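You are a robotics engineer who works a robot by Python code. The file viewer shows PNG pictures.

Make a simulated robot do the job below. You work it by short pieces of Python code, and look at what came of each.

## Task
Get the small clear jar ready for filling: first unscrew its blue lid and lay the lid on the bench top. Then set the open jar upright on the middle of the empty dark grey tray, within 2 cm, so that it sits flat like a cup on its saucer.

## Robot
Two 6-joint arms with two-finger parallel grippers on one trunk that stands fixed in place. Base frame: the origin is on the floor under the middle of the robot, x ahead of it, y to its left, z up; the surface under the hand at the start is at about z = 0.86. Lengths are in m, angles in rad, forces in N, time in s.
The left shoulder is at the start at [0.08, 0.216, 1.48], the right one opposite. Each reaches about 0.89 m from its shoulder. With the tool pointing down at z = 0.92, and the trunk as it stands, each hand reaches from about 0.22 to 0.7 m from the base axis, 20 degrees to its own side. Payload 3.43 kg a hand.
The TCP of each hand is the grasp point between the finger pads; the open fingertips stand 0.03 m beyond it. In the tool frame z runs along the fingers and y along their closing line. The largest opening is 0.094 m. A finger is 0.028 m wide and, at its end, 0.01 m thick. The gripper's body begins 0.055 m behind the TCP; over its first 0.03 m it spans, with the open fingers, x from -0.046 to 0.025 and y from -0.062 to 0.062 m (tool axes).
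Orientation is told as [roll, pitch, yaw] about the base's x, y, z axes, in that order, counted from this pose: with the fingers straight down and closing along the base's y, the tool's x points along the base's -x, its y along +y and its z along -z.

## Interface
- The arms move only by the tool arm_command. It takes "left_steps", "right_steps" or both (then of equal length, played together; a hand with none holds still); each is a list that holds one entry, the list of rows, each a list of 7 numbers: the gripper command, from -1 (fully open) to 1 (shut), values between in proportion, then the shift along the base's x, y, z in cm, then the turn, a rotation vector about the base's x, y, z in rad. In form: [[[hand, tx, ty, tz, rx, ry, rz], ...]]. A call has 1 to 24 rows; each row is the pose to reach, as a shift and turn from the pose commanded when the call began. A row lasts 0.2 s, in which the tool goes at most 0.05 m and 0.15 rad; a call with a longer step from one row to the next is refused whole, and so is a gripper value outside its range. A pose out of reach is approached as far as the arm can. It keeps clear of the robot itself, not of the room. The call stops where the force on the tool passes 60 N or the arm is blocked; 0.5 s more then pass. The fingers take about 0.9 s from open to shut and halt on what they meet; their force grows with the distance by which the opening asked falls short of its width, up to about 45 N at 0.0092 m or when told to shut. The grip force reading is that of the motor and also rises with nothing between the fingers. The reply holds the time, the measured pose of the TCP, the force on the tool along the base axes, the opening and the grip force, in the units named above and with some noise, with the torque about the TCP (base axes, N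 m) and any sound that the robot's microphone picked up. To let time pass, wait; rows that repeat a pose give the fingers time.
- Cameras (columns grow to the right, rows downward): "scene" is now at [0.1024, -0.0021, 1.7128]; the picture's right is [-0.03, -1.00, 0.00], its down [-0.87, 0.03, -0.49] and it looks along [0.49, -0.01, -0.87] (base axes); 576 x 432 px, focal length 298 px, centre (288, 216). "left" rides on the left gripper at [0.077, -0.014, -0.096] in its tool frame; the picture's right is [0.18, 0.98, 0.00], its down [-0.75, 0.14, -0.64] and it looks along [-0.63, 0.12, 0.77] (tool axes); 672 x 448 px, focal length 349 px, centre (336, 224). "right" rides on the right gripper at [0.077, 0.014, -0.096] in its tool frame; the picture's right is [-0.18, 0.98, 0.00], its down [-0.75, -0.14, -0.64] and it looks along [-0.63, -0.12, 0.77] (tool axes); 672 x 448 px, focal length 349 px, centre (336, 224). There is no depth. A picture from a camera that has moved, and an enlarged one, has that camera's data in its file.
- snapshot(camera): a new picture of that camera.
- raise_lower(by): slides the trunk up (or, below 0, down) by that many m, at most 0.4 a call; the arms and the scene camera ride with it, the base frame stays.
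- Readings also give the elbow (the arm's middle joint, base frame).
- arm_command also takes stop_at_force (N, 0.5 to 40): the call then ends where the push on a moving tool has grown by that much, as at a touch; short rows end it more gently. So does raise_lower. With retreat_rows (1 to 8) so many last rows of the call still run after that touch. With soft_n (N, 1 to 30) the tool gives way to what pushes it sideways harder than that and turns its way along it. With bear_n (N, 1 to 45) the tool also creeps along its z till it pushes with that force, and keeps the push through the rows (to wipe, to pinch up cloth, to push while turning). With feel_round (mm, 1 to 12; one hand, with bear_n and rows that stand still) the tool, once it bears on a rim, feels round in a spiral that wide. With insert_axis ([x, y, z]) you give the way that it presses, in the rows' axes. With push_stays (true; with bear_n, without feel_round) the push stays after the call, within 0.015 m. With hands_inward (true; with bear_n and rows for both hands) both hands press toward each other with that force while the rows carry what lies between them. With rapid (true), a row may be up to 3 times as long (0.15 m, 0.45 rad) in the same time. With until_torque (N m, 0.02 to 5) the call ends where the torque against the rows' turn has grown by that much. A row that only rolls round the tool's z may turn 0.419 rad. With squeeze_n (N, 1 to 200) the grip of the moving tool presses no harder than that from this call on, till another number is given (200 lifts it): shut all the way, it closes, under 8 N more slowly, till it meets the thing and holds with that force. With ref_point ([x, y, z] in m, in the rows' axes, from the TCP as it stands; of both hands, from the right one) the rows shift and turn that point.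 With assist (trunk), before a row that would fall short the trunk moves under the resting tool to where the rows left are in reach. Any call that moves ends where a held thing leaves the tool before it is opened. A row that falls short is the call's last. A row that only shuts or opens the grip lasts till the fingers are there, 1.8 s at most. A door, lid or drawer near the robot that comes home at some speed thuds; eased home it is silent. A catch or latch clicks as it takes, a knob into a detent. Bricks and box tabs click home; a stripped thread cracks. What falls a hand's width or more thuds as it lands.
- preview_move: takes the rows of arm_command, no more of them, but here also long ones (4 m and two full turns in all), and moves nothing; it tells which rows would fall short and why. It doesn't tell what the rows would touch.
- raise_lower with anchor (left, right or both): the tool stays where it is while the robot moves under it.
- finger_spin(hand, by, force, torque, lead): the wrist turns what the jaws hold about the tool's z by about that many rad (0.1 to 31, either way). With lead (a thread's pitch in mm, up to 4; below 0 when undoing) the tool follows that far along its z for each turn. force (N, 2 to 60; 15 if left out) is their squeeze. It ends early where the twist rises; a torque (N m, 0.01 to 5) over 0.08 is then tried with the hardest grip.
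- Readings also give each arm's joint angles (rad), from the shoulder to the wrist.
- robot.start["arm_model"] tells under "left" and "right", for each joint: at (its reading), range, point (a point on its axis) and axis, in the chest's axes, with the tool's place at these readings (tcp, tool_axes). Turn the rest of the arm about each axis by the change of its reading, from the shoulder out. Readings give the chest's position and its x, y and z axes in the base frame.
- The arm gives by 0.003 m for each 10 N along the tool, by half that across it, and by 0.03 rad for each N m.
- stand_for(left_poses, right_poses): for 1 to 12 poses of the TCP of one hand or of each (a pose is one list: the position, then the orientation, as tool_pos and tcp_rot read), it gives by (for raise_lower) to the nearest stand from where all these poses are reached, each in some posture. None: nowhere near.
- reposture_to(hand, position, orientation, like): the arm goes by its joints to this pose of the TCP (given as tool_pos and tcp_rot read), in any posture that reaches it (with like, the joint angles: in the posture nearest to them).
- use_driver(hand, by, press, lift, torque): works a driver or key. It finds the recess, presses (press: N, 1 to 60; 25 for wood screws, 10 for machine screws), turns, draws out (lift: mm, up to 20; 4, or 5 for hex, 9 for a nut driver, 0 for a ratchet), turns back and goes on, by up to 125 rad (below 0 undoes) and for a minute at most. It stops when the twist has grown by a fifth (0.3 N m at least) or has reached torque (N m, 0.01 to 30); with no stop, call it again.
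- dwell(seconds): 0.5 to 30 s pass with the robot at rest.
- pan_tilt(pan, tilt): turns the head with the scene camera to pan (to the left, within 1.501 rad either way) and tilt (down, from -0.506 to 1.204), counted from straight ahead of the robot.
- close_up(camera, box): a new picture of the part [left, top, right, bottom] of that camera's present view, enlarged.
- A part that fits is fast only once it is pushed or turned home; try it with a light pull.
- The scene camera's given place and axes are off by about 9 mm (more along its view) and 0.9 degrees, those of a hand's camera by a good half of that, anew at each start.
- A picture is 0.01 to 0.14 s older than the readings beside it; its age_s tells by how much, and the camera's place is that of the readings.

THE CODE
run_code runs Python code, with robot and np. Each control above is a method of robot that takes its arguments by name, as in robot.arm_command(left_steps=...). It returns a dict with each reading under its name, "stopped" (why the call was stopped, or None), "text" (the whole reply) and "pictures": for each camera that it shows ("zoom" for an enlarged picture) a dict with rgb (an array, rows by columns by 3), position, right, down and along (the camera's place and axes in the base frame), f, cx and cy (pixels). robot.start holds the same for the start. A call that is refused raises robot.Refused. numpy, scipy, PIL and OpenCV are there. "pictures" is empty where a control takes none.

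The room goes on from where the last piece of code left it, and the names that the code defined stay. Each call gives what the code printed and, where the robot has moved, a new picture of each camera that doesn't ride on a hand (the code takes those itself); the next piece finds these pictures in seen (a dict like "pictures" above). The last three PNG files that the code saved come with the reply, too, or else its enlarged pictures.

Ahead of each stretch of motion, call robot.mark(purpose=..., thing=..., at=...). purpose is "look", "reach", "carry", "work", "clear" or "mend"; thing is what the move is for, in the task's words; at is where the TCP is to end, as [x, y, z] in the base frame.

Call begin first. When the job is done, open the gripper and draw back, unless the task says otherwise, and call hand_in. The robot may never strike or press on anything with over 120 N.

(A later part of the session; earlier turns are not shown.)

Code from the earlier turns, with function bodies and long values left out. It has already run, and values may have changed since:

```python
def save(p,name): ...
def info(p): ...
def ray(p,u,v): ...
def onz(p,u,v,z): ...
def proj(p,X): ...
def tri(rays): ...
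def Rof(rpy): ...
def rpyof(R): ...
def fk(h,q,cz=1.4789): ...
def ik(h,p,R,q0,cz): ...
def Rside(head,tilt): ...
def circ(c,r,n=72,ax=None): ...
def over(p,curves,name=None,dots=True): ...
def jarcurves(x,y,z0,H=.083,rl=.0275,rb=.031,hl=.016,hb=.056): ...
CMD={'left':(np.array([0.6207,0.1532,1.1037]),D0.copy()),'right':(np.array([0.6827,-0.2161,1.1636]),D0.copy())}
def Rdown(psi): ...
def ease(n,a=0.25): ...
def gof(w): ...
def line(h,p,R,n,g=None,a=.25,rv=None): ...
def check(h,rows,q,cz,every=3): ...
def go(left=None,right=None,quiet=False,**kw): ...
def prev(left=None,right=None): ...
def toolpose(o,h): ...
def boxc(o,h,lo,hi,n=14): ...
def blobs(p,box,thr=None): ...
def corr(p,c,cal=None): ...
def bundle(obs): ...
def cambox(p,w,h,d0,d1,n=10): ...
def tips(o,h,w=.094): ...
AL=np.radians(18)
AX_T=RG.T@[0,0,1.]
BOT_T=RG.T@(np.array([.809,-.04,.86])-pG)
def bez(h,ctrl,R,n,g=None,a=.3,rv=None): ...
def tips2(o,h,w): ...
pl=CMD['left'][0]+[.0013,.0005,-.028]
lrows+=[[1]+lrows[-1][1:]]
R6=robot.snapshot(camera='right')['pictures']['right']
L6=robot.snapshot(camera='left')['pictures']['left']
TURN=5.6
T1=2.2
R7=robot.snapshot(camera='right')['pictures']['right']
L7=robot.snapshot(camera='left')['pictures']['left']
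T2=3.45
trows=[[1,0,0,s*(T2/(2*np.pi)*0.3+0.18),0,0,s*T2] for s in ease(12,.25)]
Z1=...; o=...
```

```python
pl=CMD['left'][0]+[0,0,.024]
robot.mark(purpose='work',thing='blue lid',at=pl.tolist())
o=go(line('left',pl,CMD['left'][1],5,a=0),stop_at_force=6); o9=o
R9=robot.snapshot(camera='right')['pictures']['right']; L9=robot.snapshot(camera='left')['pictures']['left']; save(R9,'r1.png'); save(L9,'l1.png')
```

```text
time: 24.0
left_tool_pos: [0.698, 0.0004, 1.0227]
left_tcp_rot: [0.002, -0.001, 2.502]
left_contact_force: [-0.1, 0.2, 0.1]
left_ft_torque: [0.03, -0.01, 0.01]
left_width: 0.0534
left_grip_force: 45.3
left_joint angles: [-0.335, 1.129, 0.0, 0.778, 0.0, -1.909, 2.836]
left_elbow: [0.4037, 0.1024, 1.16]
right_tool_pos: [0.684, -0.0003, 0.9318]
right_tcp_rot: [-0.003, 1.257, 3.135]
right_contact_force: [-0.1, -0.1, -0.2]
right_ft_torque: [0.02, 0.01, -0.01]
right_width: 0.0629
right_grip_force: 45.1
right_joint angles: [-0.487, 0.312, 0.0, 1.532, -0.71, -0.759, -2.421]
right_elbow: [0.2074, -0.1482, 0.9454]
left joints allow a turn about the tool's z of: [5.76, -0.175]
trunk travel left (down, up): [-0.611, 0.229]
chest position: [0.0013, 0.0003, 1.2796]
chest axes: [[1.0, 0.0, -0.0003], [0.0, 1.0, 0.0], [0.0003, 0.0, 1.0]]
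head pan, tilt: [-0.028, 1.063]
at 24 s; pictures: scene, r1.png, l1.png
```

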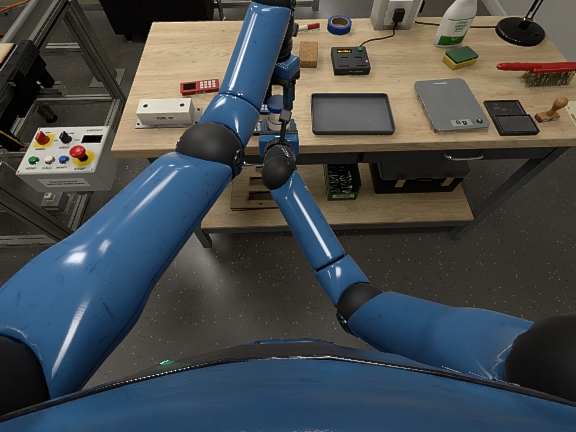

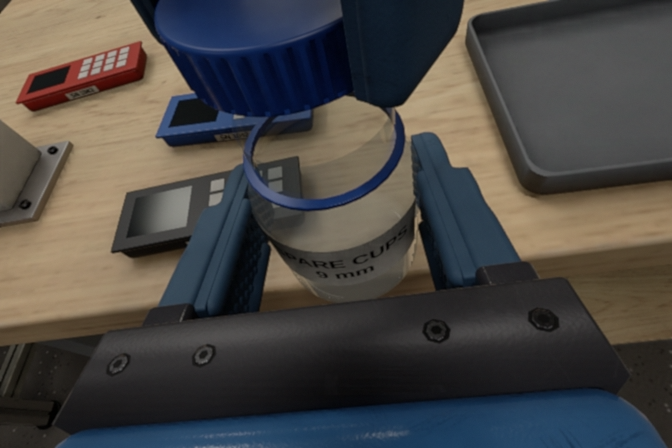

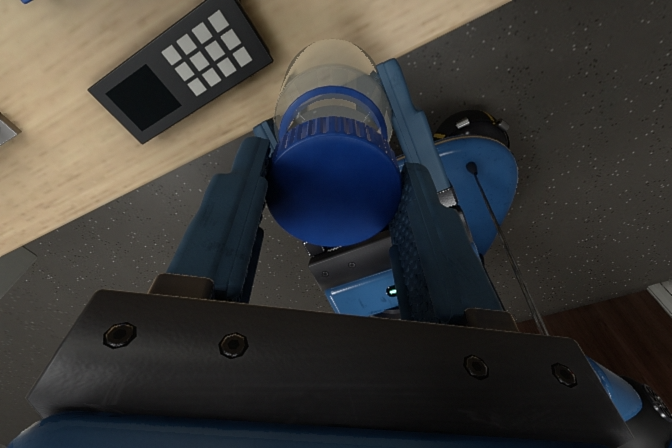

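```python
pe=np.array([.735,.205,.901])
lrows=bez('left',[[.715,.13,1.025],[.735,.205,1.0],pe],Rdown(1.5),14)
check('left',lrows,o9['left_joint angles'],1.2797,2)
if 'every row' in prev(lrows):
    robot.mark(purpose='carry',thing='blue lid',at=[.735,.205,.892])
    o=go(lrows,quiet=True); print(o['stopped'],o['left_tool_pos'],o['left_contact_force'])
    lrows=line('left',[.735,.205,.886],Rdown(1.5),6,a=0)
    if not o['stopped'] and 'every row' in prev(lrows):
        o=go(lrows,stop_at_force=3)
    o10=o
    L10=robot.snapshot(camera='left')['pictures']['left']; save(L10,'l1.png')
    R10=robot.snapshot(camera='right')['pictures']['right']; save(R10,'r1.png')
```

```text
1 [-0.3062  1.1132  0.      0.8089  0.0002 -1.9223  2.7577] 0.0 [[0.405, 0.113, 1.153], [0.702, 0.019, 1.228]]
3 [-0.228   1.0811  0.      0.8693  0.0001 -1.9506  2.5339] 0.0 [[0.408, 0.139, 1.142], [0.709, 0.07, 1.226]]
5 [-0.1363  1.0644  0.      0.8683  0.0001 -1.933   2.2383] 0.0 [[0.411, 0.17, 1.137], [0.719, 0.128, 1.214]]
7 [-0.0693  1.0607  0.      0.804   0.0001 -1.8649  1.9674] 0.0 [[0.413, 0.193, 1.135], [0.727, 0.171, 1.192]]
9 [-0.029   1.062   0.      0.6869  0.0001 -1.7491  1.7232] 0.0 [[0.414, 0.206, 1.136], [0.733, 0.197, 1.156]]
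11 [-0.017   1.0745  0.      0.5493  0.0001 -1.6241  1.5656] 0.0 [[0.416, 0.21, 1.14], [0.735, 0.204, 1.12]]
13 [-0.0162  1.0878  0.      0.4784  0.0001 -1.5664  1.5162] 0.0 [[0.418, 0.21, 1.144], [0.735, 0.205, 1.106]]
every row is in reach
None [0.7343, 0.2046, 0.8999] [0.0, -0.9, -0.4]
every row is in reach
time: 29.0
left_tool_pos: [0.7361, 0.2043, 0.8898]
left_tcp_rot: [0.001, -0.001, 1.504]
left_contact_force: [0.1, -0.1, 0.8]
left_ft_torque: [0.03, -0.02, 0.01]
left_width: 0.0534
left_grip_force: 44.7
left_joint angles: [-0.017, 1.1, 0.0, 0.426, 0.0, -1.524, 1.52]
left_elbow: [0.421, 0.2133, 1.1466]
right_tool_pos: [0.6839, -0.0003, 0.9318]
right_tcp_rot: [-0.003, 1.257, 3.135]
right_contact_force: [0.0, -0.7, -0.2]
right_ft_torque: [0.0, -0.02, -0.03]
right_width: 0.0629
right_grip_force: 44.6
right_joint angles: [-0.487, 0.312, 0.0, 1.532, -0.71, -0.759, -2.421]
right_elbow: [0.2074, -0.1482, 0.9454]
left joints allow a turn about the tool's z of: [4.538, -1.396]
trunk travel left (down, up): [-0.611, 0.229]
chest position: [0.0013, 0.0003, 1.2796]
chest axes: [[1.0, 0.0, -0.0003], [0.0, 1.0, 0.0], [0.0003, 0.0, 1.0]]
head pan, tilt: [-0.028, 1.063]
stopped in row 6 (left hand): the force on the tool changed by as much as was asked; the commanded pose now lies on the row's line, as far along as the tool got
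at 29 s; pictures: scene, l1.png, r1.png
```

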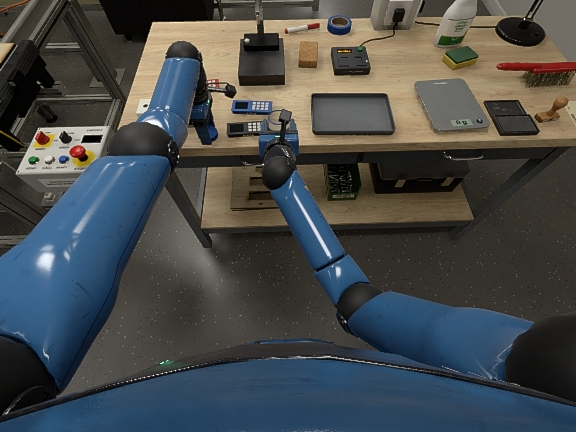

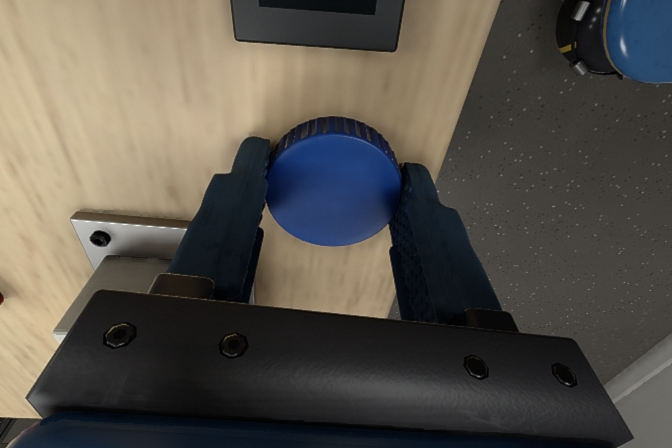

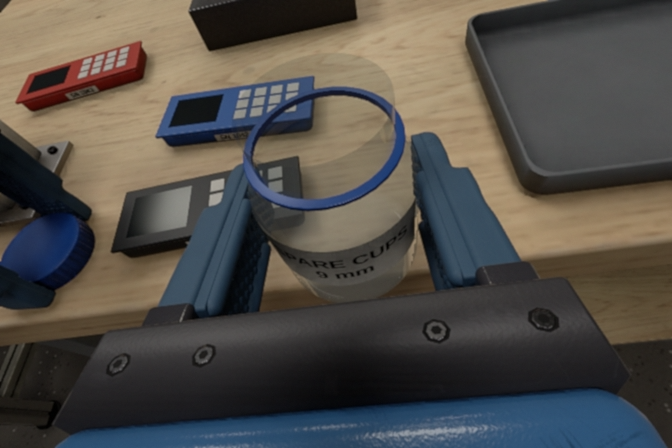

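```python
CMD['left']=(CMD['left'][0],Rdown(1.5)); p0=CMD['left'][0]; pe=np.array([.715,.21,1.0]); g=gof(.072)
lrows=[[g,0,0,0,0,0,0]]+bez('left',[p0+[0,0,.07],pe],Rdown(1.5),6,g=g,a=.4)
robot.mark(purpose='clear',thing='blue lid',at=pe.tolist())
o=go(lrows,quiet=True); print(o['stopped'],o['left_tool_pos'],o['left_width'],[l for l in o['text'].split('\n') if 'sound' in l or 'heard' in l])
L11=robot.snapshot(camera='left')['pictures']['left']; save(L11,'l1.png')
HD=-0.18; Rp=Rside(HD,AL); TRAY=np.array([.801,-.2205])
pt=np.r_[TRAY-0.015*np.array([np.cos(HD),np.sin(HD)]),.922]
p0=CMD['right'][0]
rows=bez('right',[p0+[.015,-.05,.03],pt+[-.005,.02,.05],pt],Rp,13)
check('right',rows,o['right_joint angles'],1.2797,2)
print([np.round(p0+np.array(r[1:4])/100,3).tolist() for r in rows])
if not o['stopped'] and 'every row' in prev(right=rows):
    robot.mark(purpose='carry',thing='open jar',at=[pt[0],pt[1],.9116])
    o=go(right=rows); o12=o
    R12=robot.snapshot(camera='right')['pictures']['right']; save(R12,'r1.png')
    Z1=robot.close_up(camera='scene',box=[295,65,415,155])['pictures']['zoom']; save(Z1,'z1.png')
```

```text
None [0.7126, 0.21, 1.0022] 0.0721 []
1 [-0.4666  0.313   0.      1.5476 -0.6816 -0.7652 -2.4537] 0.0 [[0.211, -0.15, 0.947], [0.492, -0.008, 1.002]]
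3 [-0.3919  0.3234  0.      1.5695 -0.6128 -0.7655 -2.5305] 0.0 [[0.218, -0.158, 0.948], [0.508, -0.039, 1.014]]
5 [-0.2687  0.358   0.      1.5413 -0.5099 -0.7287 -2.6343] 0.0 [[0.235, -0.173, 0.954], [0.537, -0.09, 1.021]]
7 [-0.1539  0.4095  0.      1.4503 -0.4318 -0.6609 -2.7061] 0.0 [[0.256, -0.188, 0.962], [0.567, -0.14, 1.017]]
9 [-0.0815  0.4541  0.      1.3301 -0.424  -0.5781 -2.705 ] 0.0 [[0.271, -0.2, 0.971], [0.588, -0.174, 1.002]]
11 [-0.0643  0.4668  0.      1.2651 -0.4652 -0.5322 -2.6573] 0.0 [[0.275, -0.203, 0.973], [0.594, -0.182, 0.987]]
[[0.684, -0.003, 0.935], [0.687, -0.01, 0.938], [0.692, -0.024, 0.944], [0.703, -0.047, 0.95], [0.716, -0.075, 0.955], [0.731, -0.105, 0.958], [0.746, -0.135, 0.957], [0.761, -0.163, 0.954], [0.773, -0.187, 0.947], [0.781, -0.205, 0.938], [0.785, -0.213, 0.93], [0.786, -0.217, 0.924], [0.786, -0.218, 0.922]]
every row is in reach
time: 34.3
left_tool_pos: [0.7126, 0.2097, 1.0019]
left_tcp_rot: [0.001, -0.001, 1.504]
left_contact_force: [0.3, 0.4, -0.1]
left_ft_torque: [0.03, 0.01, 0.0]
left_width: 0.0721
left_grip_force: 0.1
left_joint angles: [-0.009, 1.005, 0.0, 0.967, 0.0, -1.972, 1.513]
left_elbow: [0.4031, 0.2129, 1.1159]
right_tool_pos: [0.787, -0.218, 0.9207]
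right_tcp_rot: [-0.012, 1.259, 2.946]
right_contact_force: [0.2, -0.4, -0.2]
right_ft_torque: [-0.01, 0.03, -0.02]
right_width: 0.0629
right_grip_force: 44.8
right_joint angles: [-0.065, 0.468, 0.0, 1.257, -0.482, -0.525, -2.635]
right_elbow: [0.2743, -0.2029, 0.9715]
right joints allow a turn about the tool's z of: [5.585, -0.349]
trunk travel left (down, up): [-0.611, 0.229]
chest position: [0.0014, 0.0003, 1.2797]
chest axes: [[1.0, 0.0, -0.0004], [0.0, 1.0, 0.0], [0.0004, 0.0, 1.0]]
head pan, tilt: [-0.028, 1.063]
at 34 s; pictures: scene, l1.png, r1.png, z1.png
```

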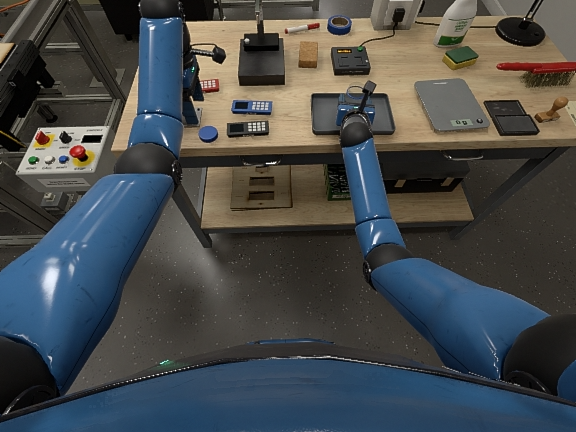

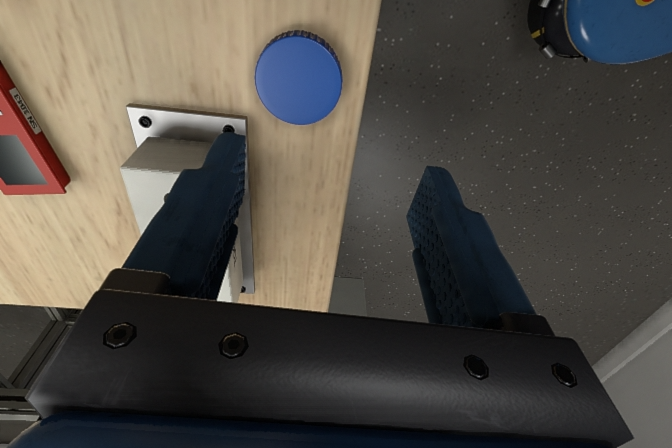

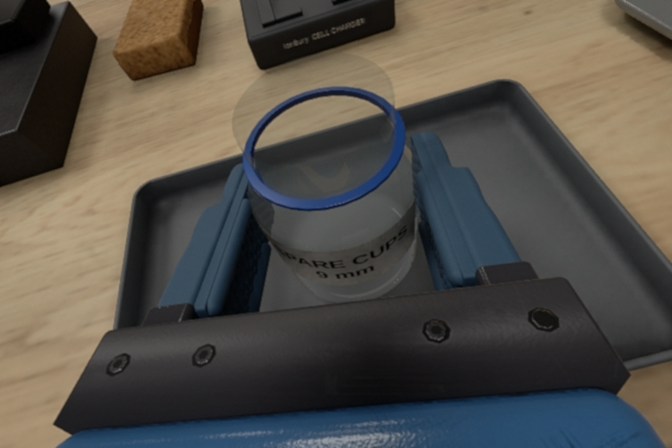

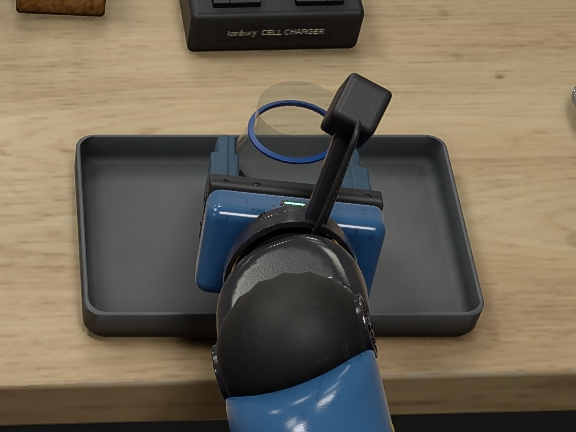

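```python
p,R=toolpose(o12,'right'); print('bottom',p+R@BOT_T,'axis',R@AX_T)
robot.mark(purpose='carry',thing='open jar',at=[pt[0],pt[1],.911])
o=go(right=line('right',[pt[0],pt[1],.906],Rp,6,a=0),stop_at_force=3); o13=o
p,R=toolpose(o,'right'); print('bottom',p+R@BOT_T,'axis',R@AX_T)
R13=robot.snapshot(camera='right')['pictures']['right']; save(R13,'r1.png')
```

```text
bottom [ 0.8013 -0.2208  0.8732] axis [ 0.0014 -0.0034  1.    ]
time: 36.0
left_tool_pos: [0.7125, 0.2098, 1.0018]
left_tcp_rot: [0.001, -0.001, 1.504]
left_contact_force: [0.0, 0.2, 0.2]
left_ft_torque: [0.02, 0.02, -0.03]
left_width: 0.0721
left_grip_force: 0.0
left_joint angles: [-0.009, 1.004, 0.0, 0.969, 0.0, -1.972, 1.513]
left_elbow: [0.4031, 0.2129, 1.1159]
right_tool_pos: [0.7872, -0.2177, 0.9116]
right_tcp_rot: [-0.006, 1.26, 2.951]
right_contact_force: [0.8, -0.5, 1.7]
right_ft_torque: [-0.01, -0.02, 0.02]
right_width: 0.0629
right_grip_force: 44.9
right_joint angles: [-0.065, 0.466, 0.0, 1.227, -0.51, -0.497, -2.606]
right_elbow: [0.2752, -0.2024, 0.9725]
right joints allow a turn about the tool's z of: [5.585, -0.349]
trunk travel left (down, up): [-0.611, 0.229]
chest position: [0.0014, 0.0003, 1.2796]
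chest axes: [[1.0, 0.0, -0.0004], [0.0, 1.0, 0.0], [0.0004, 0.0, 1.0]]
head pan, tilt: [-0.028, 1.063]
stopped in row 6 (right hand): the force on the tool changed by as much as was asked; the commanded pose now lies on the row's line, as far along as the tool got
bottom [ 0.8016 -0.2206  0.8641] axis [ 0.0008 -0.0014  1.    ]
at 36 s; pictures: scene, r1.png
```

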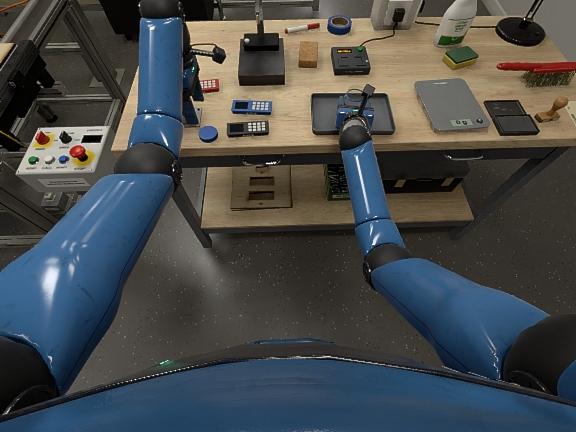

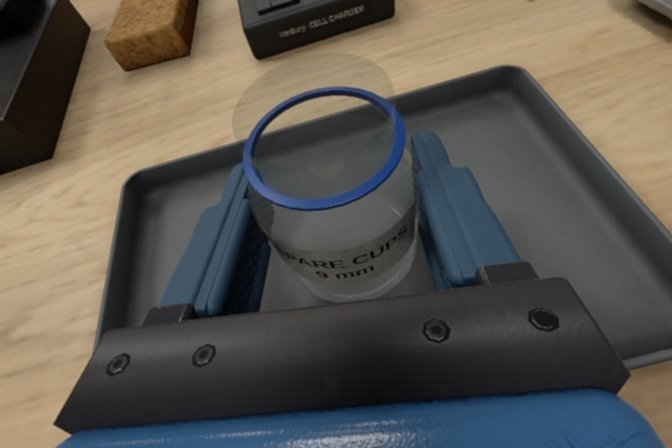

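```python
CMD['right']=(CMD['right'][0],Rp); p0=CMD['right'][0]; pe=p0-0.15*Rp[:,2]+[0,0,.03]
rows=[[-1,0,0,0,0,0,0]]+line('right',pe,Rp,7,g=-1,a=.4)
if 'every row' in prev(right=rows):
    robot.mark(purpose='clear',thing='open jar',at=pe.tolist())
    o=go(right=rows)
    R14=robot.snapshot(camera='right')['pictures']['right']
    over(corr(R14,'right'),[circ([.801,-.2205,.864],.0315),circ([.801,-.2205,.9355],.027)],'r1.png')
    Z1=robot.close_up(camera='scene',box=[295,65,415,155])['pictures']['zoom']; save(Z1,'z1.png')
    Z2=robot.close_up(camera='scene',box=[180,20,420,200])['pictures']['zoom']; save(Z2,'z2.png')
```

```text
every row is in reach
time: 38.4
left_tool_pos: [0.7124, 0.2098, 1.0021]
left_tcp_rot: [0.001, -0.001, 1.504]
left_contact_force: [-0.3, -0.4, -0.2]
left_ft_torque: [0.01, -0.02, 0.02]
left_width: 0.0721
left_grip_force: 0.0
left_joint angles: [-0.009, 1.005, 0.0, 0.967, 0.0, -1.972, 1.513]
left_elbow: [0.4031, 0.2129, 1.1159]
right_tool_pos: [0.6457, -0.1926, 0.9872]
right_tcp_rot: [-0.007, 1.26, 2.951]
right_contact_force: [0.2, 0.0, 0.3]
right_ft_torque: [0.01, 0.0, 0.0]
right_width: 0.0936
right_grip_force: 0.0
right_joint angles: [-0.157, 0.131, 0.0, 1.962, -0.419, -0.894, -2.759]
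right_elbow: [0.1614, -0.2033, 0.9219]
right joints allow a turn about the tool's z of: [5.76, -0.175]
trunk travel left (down, up): [-0.611, 0.229]
chest position: [0.0012, 0.0003, 1.2797]
chest axes: [[1.0, 0.0, -0.0002], [0.0, 1.0, 0.0], [0.0002, 0.0, 1.0]]
head pan, tilt: [-0.028, 1.063]
at 38 s; pictures: scene, r1.png, z1.png, z2.png
```

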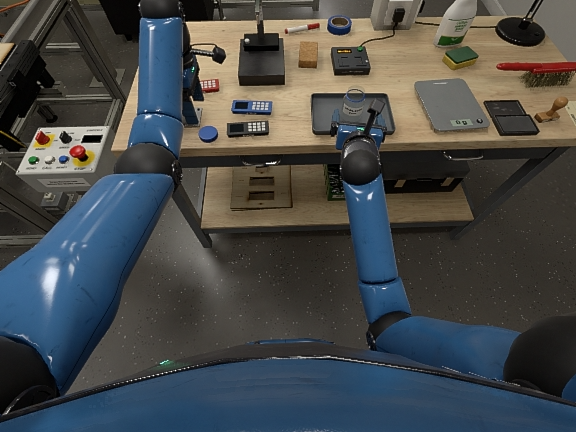

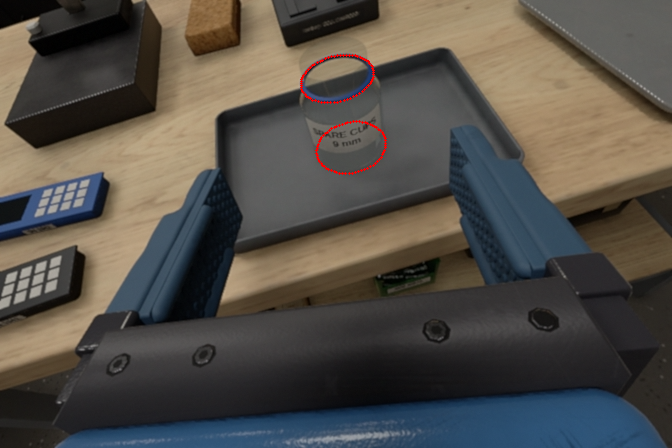

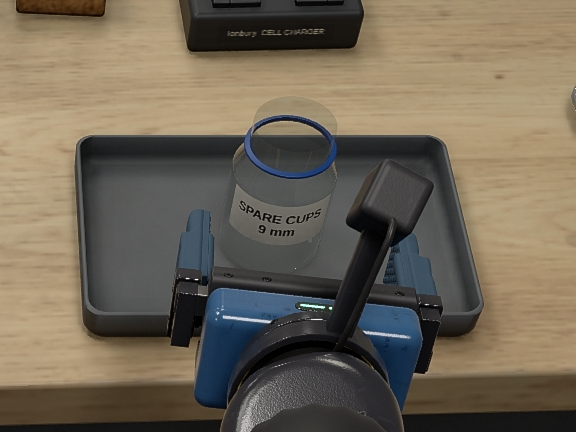

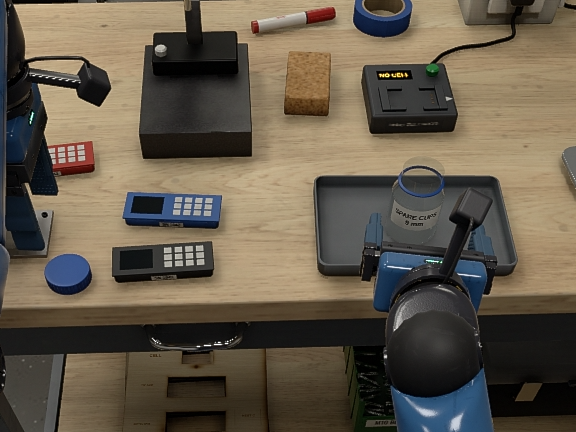

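Request:
hand_in()

```text
Handed in.
```

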